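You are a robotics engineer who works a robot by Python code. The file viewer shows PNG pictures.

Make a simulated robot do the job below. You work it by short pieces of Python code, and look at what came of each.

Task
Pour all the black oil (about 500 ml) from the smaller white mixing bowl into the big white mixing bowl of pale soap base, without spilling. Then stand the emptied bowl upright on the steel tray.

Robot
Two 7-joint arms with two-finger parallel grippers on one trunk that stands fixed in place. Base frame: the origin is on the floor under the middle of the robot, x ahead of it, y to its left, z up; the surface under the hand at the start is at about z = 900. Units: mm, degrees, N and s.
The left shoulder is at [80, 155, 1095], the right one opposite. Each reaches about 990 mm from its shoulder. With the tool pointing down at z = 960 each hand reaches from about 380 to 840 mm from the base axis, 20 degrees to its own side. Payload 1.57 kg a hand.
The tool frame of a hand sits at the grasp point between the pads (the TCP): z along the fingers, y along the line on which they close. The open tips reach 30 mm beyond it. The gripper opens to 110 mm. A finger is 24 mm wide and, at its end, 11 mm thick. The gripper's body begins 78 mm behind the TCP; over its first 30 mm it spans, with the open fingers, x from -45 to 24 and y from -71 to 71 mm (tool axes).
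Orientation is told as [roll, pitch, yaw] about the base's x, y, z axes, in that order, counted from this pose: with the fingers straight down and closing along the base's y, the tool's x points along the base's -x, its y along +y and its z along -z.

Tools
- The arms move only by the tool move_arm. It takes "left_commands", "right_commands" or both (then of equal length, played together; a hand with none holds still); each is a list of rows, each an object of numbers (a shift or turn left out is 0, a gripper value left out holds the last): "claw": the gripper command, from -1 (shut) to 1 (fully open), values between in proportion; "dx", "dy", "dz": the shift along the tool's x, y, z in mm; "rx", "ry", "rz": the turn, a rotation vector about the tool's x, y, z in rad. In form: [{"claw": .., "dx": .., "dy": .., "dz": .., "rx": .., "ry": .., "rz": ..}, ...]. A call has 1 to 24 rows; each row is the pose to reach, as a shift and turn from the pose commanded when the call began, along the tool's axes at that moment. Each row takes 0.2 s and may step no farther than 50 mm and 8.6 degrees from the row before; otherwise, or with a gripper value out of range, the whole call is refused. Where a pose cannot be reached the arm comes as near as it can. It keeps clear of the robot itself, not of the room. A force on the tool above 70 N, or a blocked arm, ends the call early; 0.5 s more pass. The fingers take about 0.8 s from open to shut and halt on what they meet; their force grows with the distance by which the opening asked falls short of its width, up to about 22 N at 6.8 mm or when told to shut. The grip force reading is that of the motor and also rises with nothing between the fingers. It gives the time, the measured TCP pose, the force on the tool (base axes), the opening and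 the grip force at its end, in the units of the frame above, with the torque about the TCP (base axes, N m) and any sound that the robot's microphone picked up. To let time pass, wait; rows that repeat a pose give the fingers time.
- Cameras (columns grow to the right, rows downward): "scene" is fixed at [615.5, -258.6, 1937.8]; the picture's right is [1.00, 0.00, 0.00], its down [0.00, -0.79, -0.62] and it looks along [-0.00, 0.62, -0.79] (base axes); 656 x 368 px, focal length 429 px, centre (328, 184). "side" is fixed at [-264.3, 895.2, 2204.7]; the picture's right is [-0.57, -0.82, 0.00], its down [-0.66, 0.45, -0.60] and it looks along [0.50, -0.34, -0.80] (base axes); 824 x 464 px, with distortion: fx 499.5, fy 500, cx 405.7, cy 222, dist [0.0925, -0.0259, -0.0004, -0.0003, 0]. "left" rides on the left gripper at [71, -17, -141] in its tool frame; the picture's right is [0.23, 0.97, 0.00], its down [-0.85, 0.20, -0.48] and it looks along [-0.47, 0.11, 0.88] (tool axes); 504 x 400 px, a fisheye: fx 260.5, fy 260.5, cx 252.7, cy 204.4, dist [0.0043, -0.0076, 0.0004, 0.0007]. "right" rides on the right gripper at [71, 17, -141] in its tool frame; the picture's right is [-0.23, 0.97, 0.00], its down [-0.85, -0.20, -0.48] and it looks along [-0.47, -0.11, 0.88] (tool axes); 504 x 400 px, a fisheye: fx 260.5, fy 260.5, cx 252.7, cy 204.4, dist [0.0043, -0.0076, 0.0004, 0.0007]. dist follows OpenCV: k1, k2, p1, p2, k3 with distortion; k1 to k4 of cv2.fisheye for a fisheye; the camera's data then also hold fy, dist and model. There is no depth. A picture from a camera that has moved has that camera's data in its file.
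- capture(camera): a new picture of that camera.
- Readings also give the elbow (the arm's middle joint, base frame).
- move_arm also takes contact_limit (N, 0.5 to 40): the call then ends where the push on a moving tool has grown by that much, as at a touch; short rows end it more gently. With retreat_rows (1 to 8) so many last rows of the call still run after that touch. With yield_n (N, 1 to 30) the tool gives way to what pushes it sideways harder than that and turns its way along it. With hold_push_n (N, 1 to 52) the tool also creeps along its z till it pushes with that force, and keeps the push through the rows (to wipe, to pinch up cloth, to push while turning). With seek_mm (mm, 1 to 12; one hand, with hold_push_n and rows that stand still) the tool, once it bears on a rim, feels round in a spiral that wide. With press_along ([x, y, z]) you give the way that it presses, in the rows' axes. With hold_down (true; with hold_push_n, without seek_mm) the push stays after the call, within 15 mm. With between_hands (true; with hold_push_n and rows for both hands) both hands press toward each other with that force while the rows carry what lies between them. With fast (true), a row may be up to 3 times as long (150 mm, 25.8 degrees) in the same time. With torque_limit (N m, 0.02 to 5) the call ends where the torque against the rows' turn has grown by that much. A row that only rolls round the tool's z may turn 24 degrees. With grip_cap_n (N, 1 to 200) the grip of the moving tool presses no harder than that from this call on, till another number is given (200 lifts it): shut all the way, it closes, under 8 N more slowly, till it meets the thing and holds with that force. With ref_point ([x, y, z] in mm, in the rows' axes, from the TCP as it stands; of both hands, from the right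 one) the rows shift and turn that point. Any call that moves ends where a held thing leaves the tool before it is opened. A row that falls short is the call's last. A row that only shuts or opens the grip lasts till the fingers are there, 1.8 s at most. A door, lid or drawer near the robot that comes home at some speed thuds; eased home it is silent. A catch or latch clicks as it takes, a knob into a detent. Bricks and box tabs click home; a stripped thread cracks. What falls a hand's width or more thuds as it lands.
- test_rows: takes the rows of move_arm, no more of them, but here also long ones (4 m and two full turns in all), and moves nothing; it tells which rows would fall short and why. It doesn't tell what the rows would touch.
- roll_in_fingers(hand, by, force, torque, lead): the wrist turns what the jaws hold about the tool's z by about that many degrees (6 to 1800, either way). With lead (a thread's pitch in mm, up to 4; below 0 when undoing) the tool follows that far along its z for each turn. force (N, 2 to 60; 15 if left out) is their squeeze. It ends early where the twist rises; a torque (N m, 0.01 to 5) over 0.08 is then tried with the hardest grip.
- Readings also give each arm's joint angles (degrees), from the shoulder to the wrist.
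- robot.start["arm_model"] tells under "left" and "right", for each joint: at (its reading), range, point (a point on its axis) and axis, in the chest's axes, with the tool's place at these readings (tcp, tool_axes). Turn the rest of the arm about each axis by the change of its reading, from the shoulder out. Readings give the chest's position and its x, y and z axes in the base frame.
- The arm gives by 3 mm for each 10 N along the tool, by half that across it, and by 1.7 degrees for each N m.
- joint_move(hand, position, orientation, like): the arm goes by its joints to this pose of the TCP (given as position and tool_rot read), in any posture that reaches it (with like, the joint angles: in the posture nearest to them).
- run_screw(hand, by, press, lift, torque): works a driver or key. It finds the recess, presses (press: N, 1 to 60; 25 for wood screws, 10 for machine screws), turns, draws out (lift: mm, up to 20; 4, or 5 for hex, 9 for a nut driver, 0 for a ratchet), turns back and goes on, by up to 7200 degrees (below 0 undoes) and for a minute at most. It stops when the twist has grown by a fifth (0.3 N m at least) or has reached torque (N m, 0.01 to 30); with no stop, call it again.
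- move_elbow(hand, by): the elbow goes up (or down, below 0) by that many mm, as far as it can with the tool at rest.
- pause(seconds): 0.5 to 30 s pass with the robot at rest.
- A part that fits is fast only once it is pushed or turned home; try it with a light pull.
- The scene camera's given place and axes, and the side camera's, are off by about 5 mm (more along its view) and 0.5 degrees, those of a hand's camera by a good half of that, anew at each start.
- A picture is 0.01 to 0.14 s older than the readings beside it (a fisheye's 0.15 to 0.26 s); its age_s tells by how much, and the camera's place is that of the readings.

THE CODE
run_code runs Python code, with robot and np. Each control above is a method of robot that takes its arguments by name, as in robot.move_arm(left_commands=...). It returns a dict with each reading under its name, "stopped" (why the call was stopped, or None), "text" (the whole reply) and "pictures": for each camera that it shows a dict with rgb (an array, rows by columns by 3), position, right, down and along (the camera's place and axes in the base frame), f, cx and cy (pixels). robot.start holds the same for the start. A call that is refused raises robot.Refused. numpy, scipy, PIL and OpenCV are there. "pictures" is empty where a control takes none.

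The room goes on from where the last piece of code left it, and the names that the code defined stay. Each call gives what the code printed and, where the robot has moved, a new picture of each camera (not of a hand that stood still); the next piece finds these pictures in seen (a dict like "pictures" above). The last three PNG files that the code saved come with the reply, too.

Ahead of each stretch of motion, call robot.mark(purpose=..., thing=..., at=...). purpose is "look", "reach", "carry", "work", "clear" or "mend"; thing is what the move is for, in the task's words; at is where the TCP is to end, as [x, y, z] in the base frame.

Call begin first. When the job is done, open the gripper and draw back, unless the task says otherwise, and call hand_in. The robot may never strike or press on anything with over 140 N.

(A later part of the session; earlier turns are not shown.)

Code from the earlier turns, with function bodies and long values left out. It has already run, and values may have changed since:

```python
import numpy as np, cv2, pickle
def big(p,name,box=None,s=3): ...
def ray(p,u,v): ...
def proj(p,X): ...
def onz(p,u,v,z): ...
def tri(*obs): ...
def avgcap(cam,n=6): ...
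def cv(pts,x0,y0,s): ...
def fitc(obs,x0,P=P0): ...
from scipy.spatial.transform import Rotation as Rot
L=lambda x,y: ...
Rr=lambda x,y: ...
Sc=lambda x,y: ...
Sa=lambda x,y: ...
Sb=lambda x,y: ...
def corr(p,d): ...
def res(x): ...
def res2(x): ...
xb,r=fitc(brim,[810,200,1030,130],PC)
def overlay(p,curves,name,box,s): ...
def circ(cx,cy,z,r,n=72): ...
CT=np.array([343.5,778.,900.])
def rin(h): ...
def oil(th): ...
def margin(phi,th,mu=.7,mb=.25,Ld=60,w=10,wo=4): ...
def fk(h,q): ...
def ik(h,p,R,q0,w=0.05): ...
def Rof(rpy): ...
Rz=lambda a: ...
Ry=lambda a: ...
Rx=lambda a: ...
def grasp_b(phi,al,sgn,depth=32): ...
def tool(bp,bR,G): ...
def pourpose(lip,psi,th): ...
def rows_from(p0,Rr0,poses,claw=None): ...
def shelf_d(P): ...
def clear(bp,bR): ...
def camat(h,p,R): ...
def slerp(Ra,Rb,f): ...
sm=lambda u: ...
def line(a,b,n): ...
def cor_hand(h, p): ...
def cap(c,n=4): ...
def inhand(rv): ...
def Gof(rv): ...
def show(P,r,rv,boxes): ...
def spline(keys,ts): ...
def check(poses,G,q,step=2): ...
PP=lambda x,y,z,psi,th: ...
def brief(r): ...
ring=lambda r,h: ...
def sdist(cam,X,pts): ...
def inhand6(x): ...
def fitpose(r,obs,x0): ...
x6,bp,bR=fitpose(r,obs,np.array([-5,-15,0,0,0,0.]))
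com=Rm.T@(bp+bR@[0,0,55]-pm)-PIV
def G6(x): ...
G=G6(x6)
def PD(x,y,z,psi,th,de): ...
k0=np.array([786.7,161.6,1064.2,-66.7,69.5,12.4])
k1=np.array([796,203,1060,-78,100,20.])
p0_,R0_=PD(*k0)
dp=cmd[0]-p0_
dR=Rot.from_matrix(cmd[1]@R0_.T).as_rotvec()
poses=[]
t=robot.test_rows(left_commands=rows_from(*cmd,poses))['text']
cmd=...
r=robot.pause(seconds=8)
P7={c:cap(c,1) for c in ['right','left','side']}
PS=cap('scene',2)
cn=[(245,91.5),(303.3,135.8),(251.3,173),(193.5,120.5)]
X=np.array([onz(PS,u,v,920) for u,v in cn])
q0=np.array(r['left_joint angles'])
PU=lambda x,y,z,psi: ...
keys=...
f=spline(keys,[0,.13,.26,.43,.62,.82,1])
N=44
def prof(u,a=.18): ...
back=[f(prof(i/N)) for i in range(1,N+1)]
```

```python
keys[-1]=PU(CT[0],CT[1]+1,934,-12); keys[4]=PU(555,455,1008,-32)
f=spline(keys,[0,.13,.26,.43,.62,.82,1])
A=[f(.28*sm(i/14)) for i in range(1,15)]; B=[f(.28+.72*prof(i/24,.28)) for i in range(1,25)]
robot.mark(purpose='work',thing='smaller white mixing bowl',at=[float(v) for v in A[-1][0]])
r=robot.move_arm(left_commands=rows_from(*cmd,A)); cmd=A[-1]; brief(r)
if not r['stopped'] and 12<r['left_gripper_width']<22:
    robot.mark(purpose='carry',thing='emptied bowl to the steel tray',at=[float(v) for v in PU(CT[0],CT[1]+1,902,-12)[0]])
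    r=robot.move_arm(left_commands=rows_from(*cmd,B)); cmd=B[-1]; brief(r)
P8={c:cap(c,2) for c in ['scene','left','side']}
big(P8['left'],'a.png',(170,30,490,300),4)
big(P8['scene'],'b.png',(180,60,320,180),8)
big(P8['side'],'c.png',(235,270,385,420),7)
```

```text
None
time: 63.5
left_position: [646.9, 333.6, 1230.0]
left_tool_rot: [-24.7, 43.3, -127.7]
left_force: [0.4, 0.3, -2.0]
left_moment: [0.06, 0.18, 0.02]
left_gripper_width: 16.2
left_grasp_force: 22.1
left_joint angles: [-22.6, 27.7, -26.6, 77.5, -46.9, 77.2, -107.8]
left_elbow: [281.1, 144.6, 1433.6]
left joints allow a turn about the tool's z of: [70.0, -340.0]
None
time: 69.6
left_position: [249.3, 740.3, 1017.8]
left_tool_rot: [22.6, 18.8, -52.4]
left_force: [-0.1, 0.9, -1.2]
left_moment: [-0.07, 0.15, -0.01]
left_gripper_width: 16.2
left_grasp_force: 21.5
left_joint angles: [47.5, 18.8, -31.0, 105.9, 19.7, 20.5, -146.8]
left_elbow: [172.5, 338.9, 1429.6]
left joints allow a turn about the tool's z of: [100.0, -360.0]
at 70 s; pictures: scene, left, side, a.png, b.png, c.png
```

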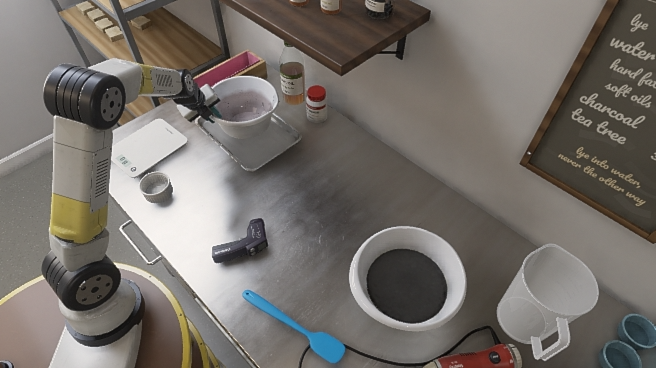

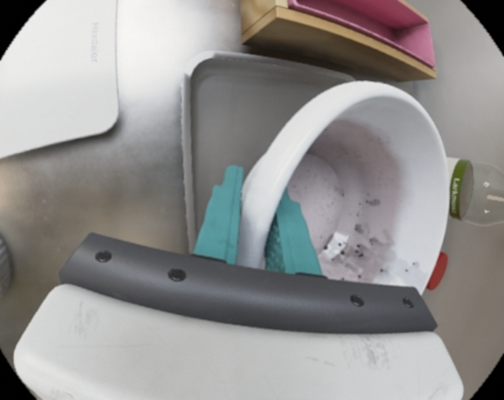

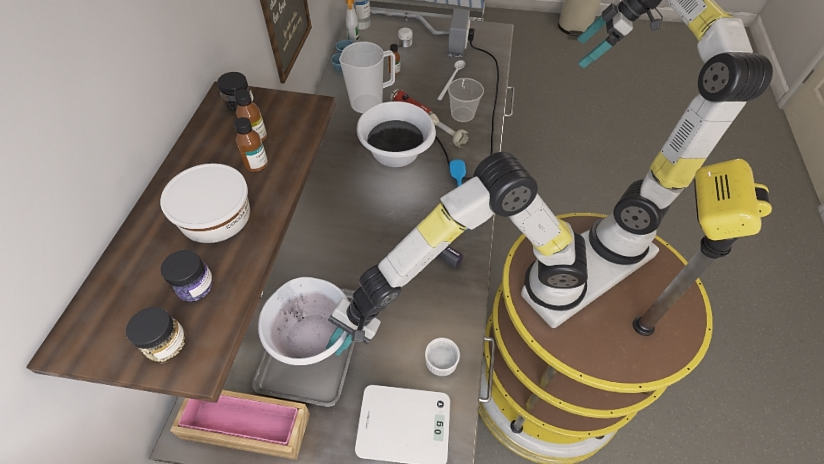

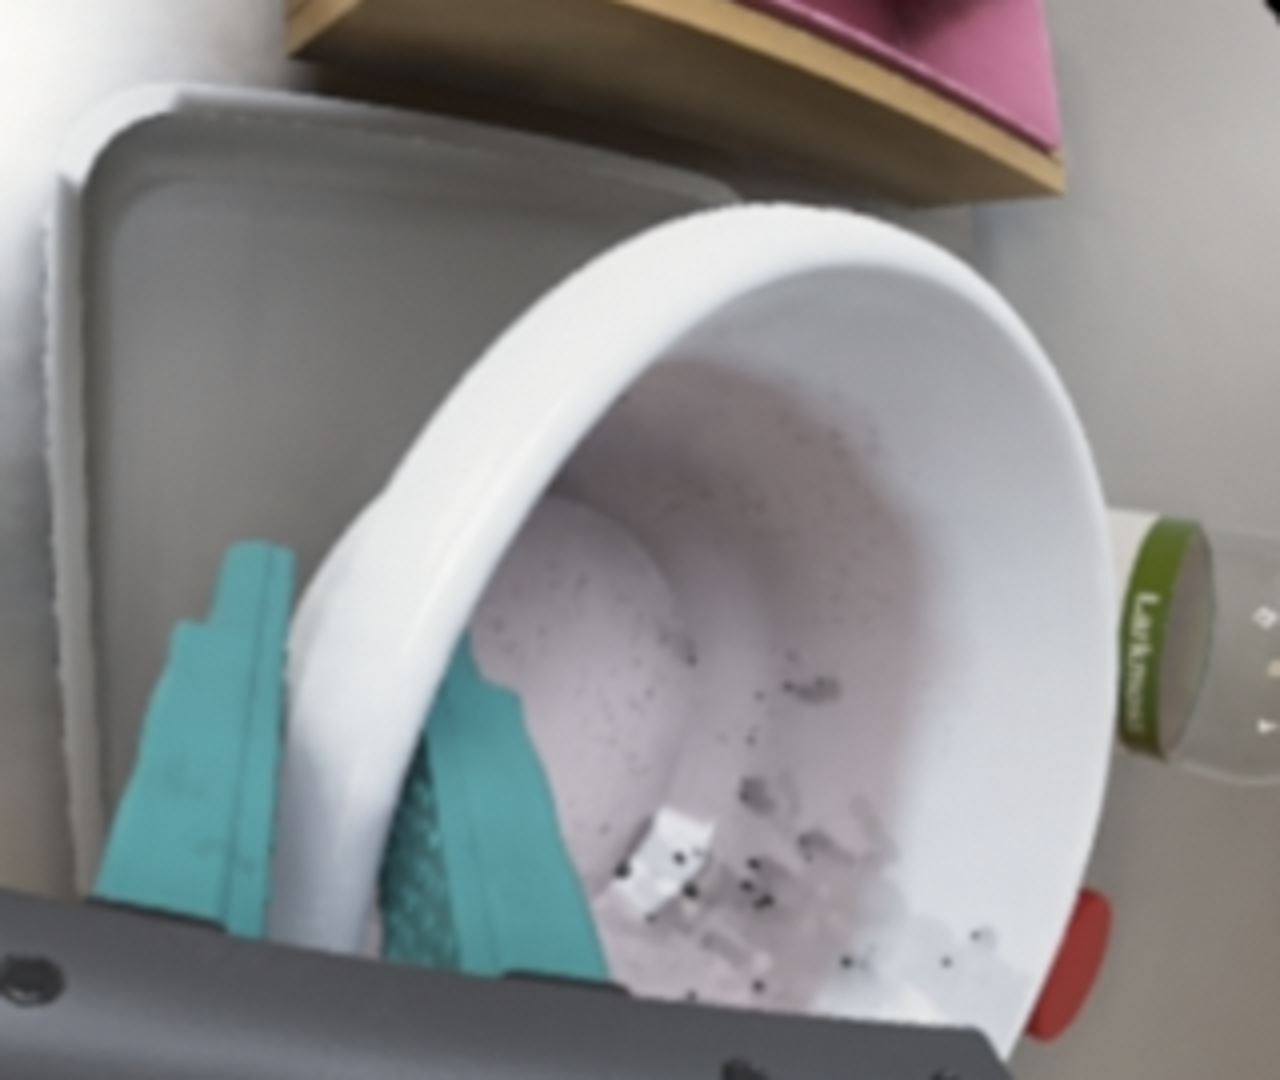

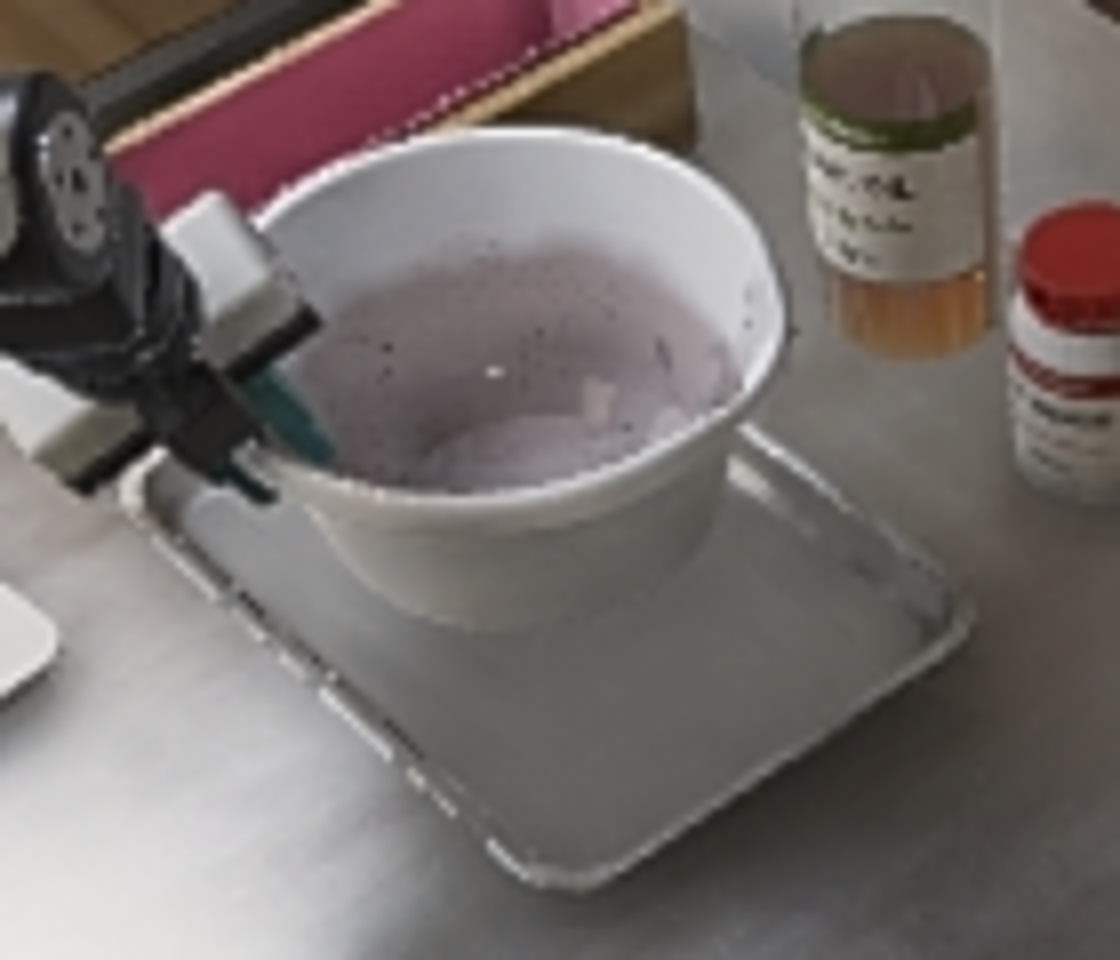

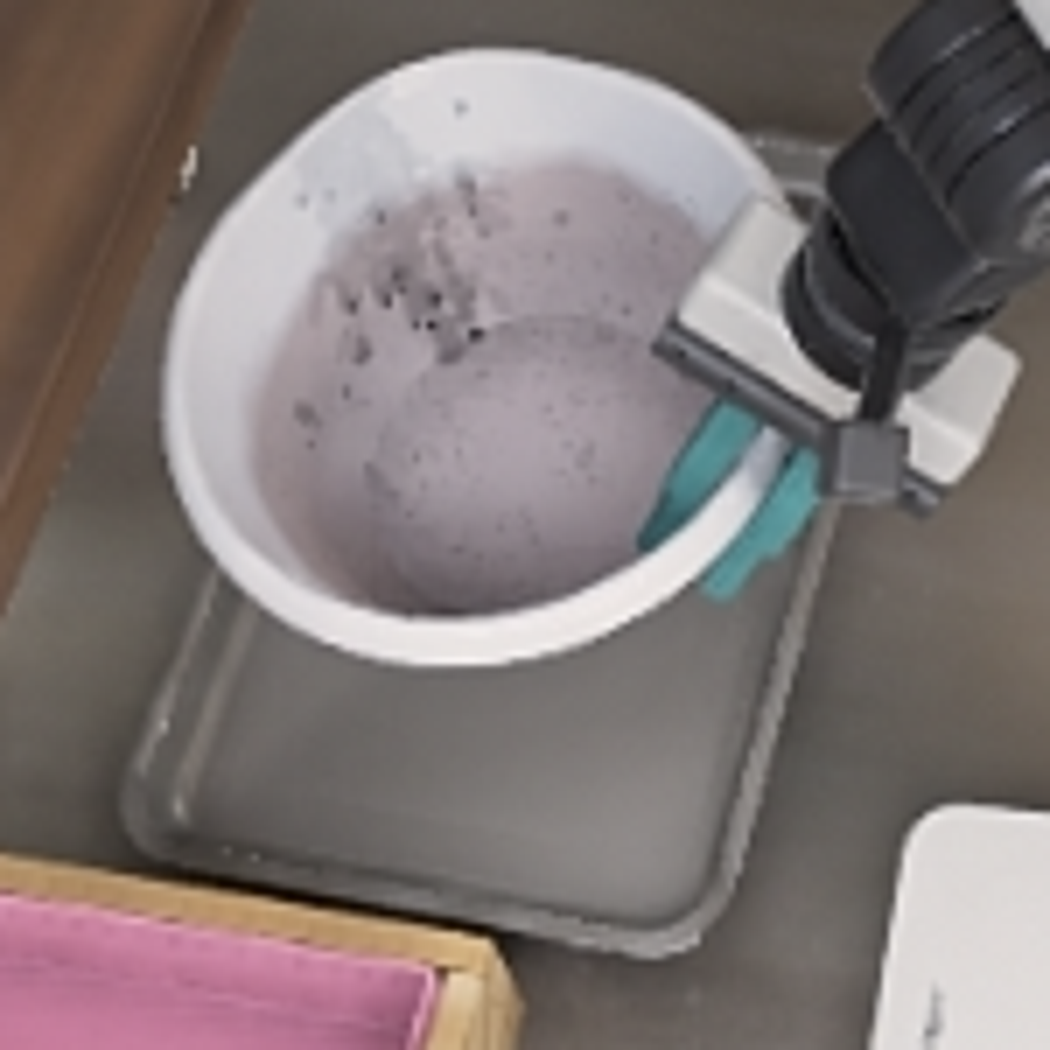

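```python
dz=[5,10,15,20,24,27,29.5,31.5,33.5,35.5,37.5]
poses=[(cmd[0]-[0,0,d],cmd[1]) for d in dz]
r=robot.move_arm(left_commands=rows_from(*cmd,poses),contact_limit=3.0); brief(r)
pm=np.array(r['left_position']);Rm=Rof(r['left_tool_rot']); p,R=inhand6(x6); print(pm+Rm@p,(Rm@R)[:,2])
```

```text
stopped in row 10 (left hand): the force on the tool changed by as much as was asked; the commanded pose now lies on the row's line, as far along as the tool got
time: 72.5
left_position: [249.8, 740.5, 987.0]
left_tool_rot: [22.9, 18.9, -52.4]
left_force: [0.5, -0.8, -0.2]
left_moment: [-0.04, 0.13, 0.0]
left_gripper_width: 16.2
left_grasp_force: 22.5
left_joint angles: [51.8, 21.2, -26.3, 107.5, 22.7, 16.0, -149.9]
left_elbow: [174.2, 356.7, 1421.3]
left joints allow a turn about the tool's z of: [100.0, -360.0]
stopped in row 10 (left hand): the force on the tool changed by as much as was asked; the commanded pose now lies on the row's line, as far along as the tool got
[343.54 776.88 904.01] [-0. -0.  1.]
at 73 s; pictures: scene, left, side
```

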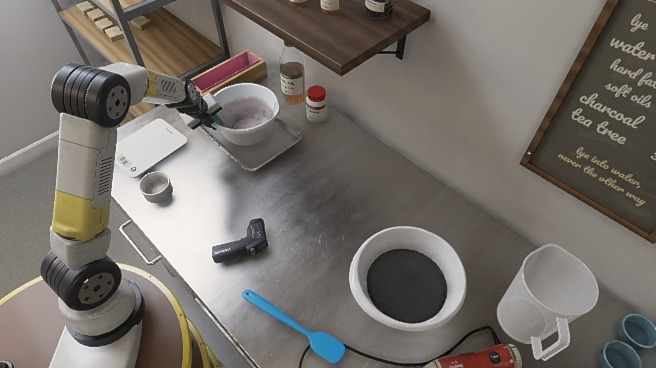

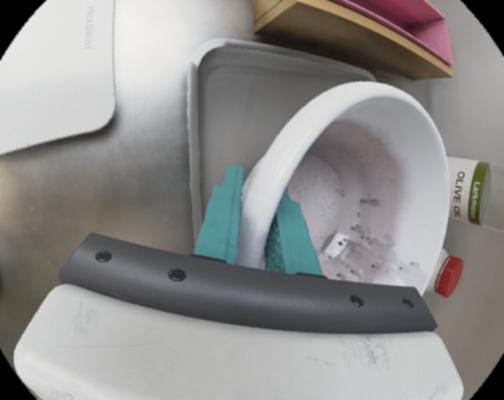

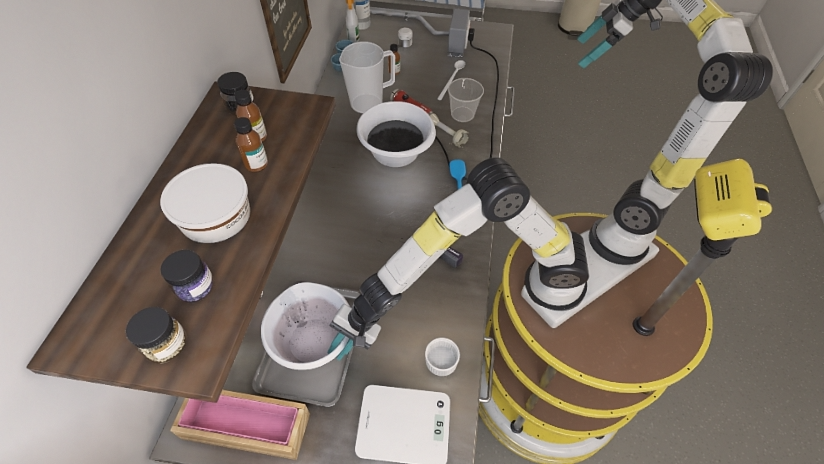

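```python
end=pm-Rm[:,2]*180
robot.mark(purpose='clear',thing='emptied bowl on the steel tray',at=[float(v) for v in end])
rows=[dict(claw=0.0)]+[dict(dz=-180*sm(i/10),claw=0.0 if i<6 else 1.0) for i in range(1,11)]
t=robot.test_rows(left_commands=rows)['text']; print(t)
if t.startswith('every'):
    r=robot.move_arm(left_commands=rows); brief(r)
P9={c:cap(c,3) for c in ['scene','left','side']}
overlay(P9['scene'],[(circ(*xb,24),(255,0,0)),(circ(343.5,777,1020,109,24),(255,0,0))],'a.png',(170,60,510,368),4)
big(P9['side'],'b.png',(230,80,490,420),4)
```

```text
every row is in reach
None
time: 76.4
left_position: [226.6, 656.1, 1143.3]
left_tool_rot: [22.9, 18.9, -52.0]
left_force: [-0.3, 0.2, -0.4]
left_moment: [-0.01, -0.01, 0.03]
left_gripper_width: 109.8
left_grasp_force: 0.1
left_joint angles: [28.1, -4.3, -40.7, 111.8, -14.8, 34.3, -116.7]
left_elbow: [64.8, 239.6, 1480.7]
left joints allow a turn about the tool's z of: [100.0, -290.0]
at 76 s; pictures: scene, left, side, a.png, b.png
```

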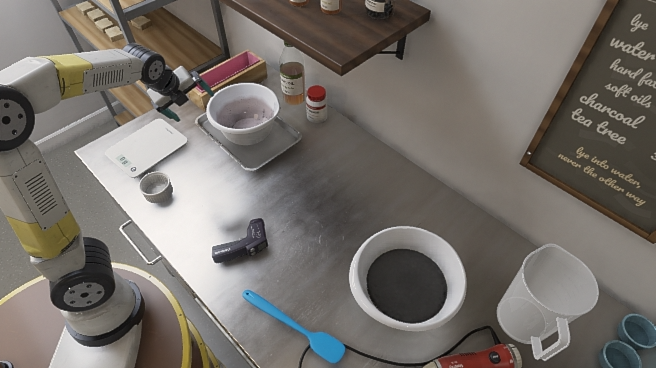

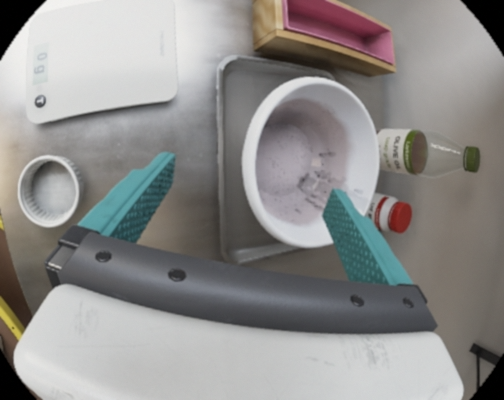

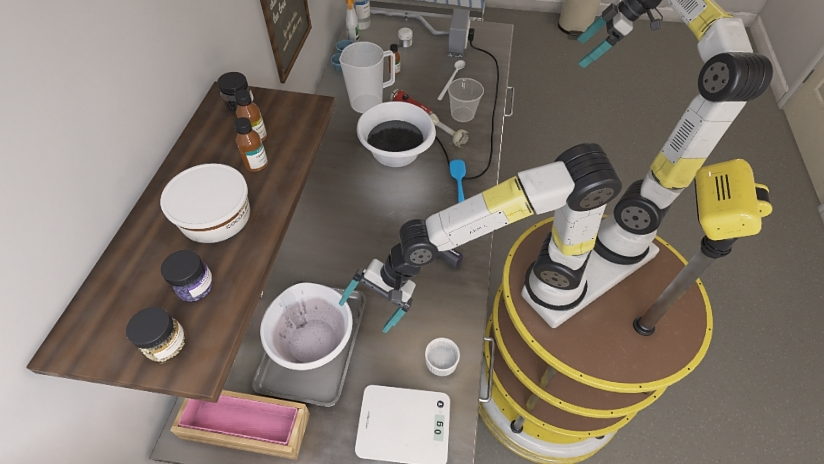

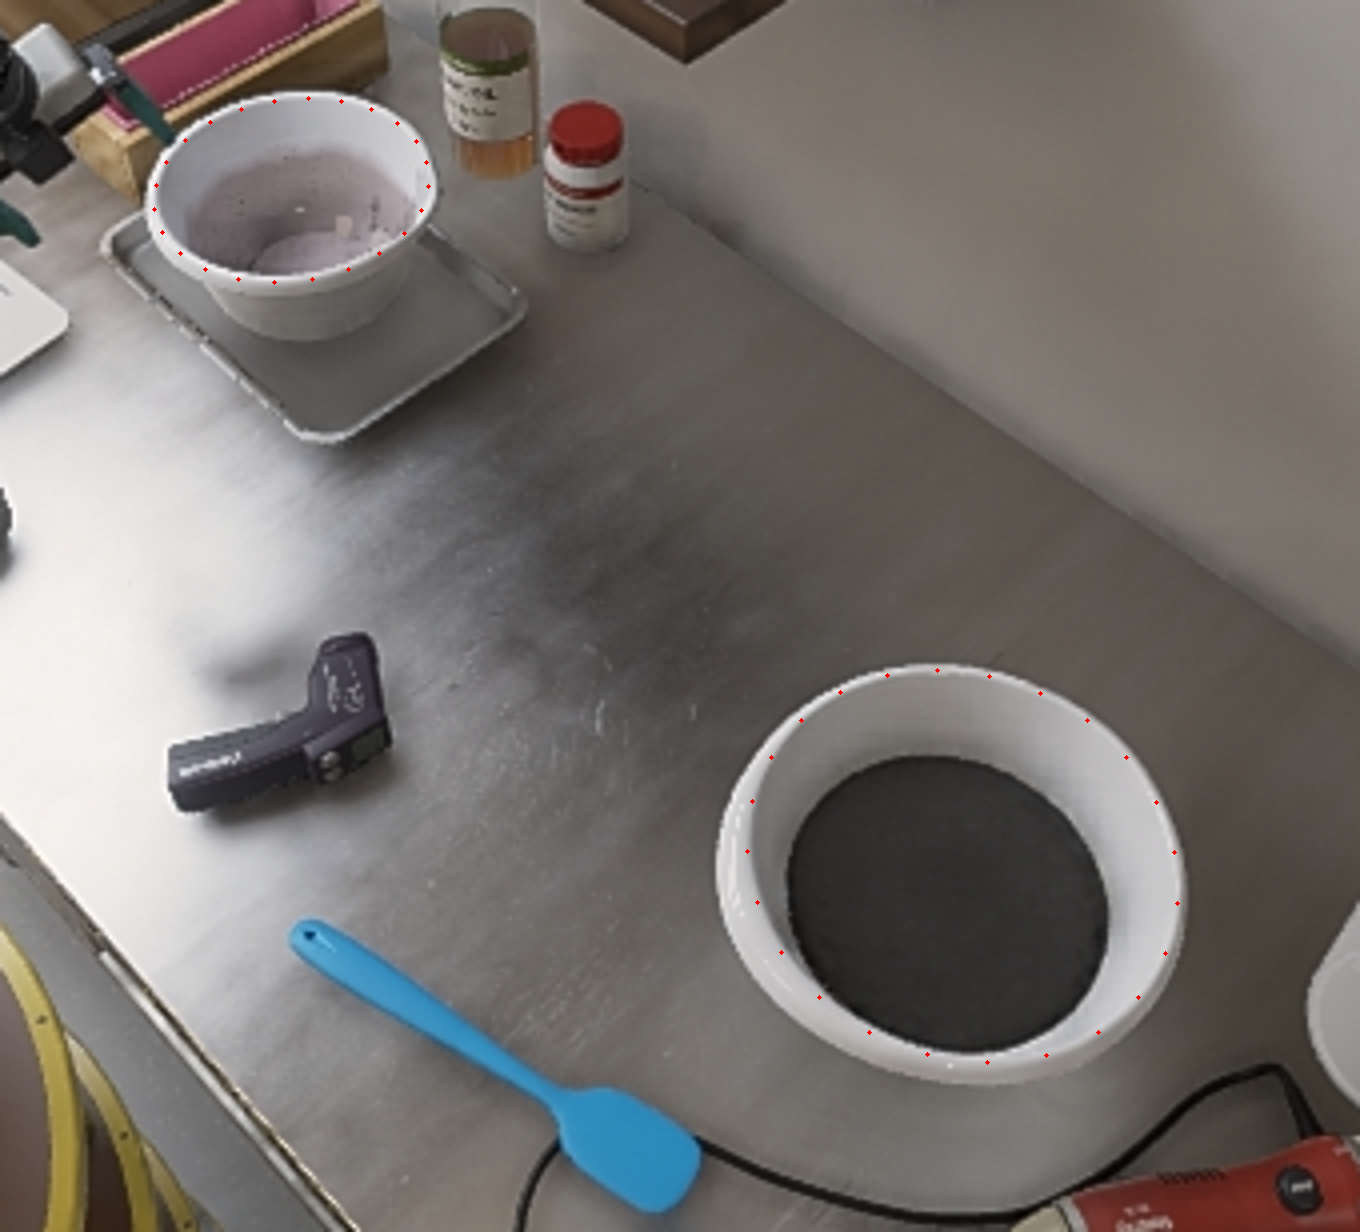

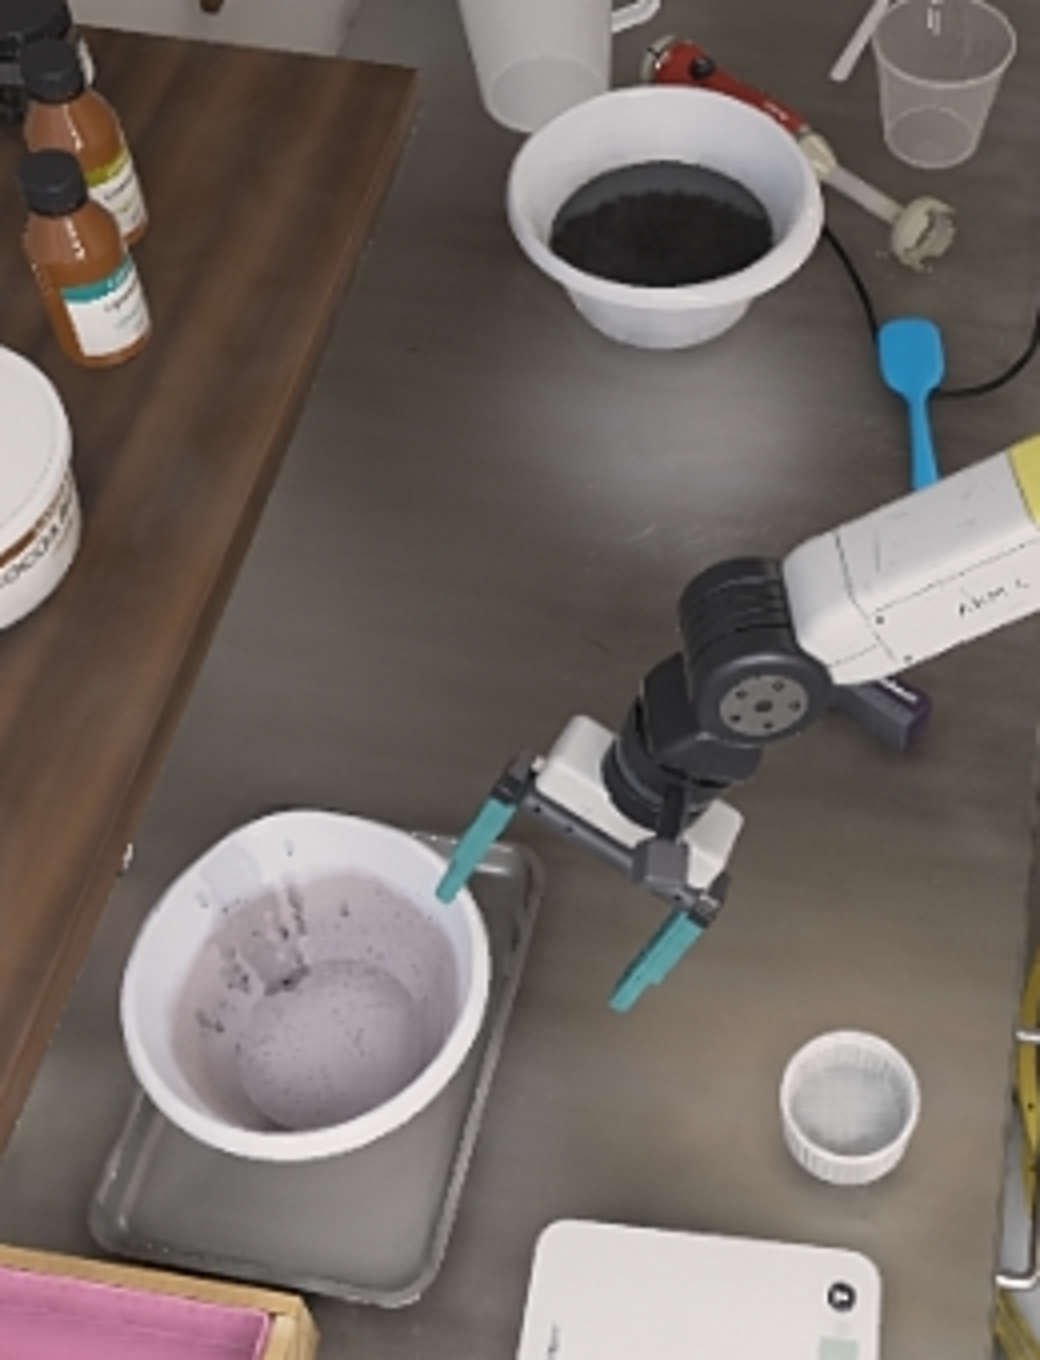

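```python
o={'scene':cv([(930,756),(840,782),(788,880),(1040,795),(1108,910),(1082,1000),(812,970)],170,60,4),'side':cv([(660,160),(590,180),(552,230),(740,184),(773,230)],230,80,4)}
x_,e=fitc(o,[808,190,975,99],P9); print(x_,e,'ml',np.pi*((x_[3]+92.8)/2)**2*(x_[2]-958.1)/1000)
```

```text
[807.27 189.6  975.44  96.89] [-0.4  0.8 -0.4 -1.3 -0.1  0.   0.3  1.1  0.4  0.4 -1.3  0.3] ml 489.90113099981903
at 76 s; pictures: none, as the robot has not moved
```

Request:
hand_in()

```text
Handed in.
```

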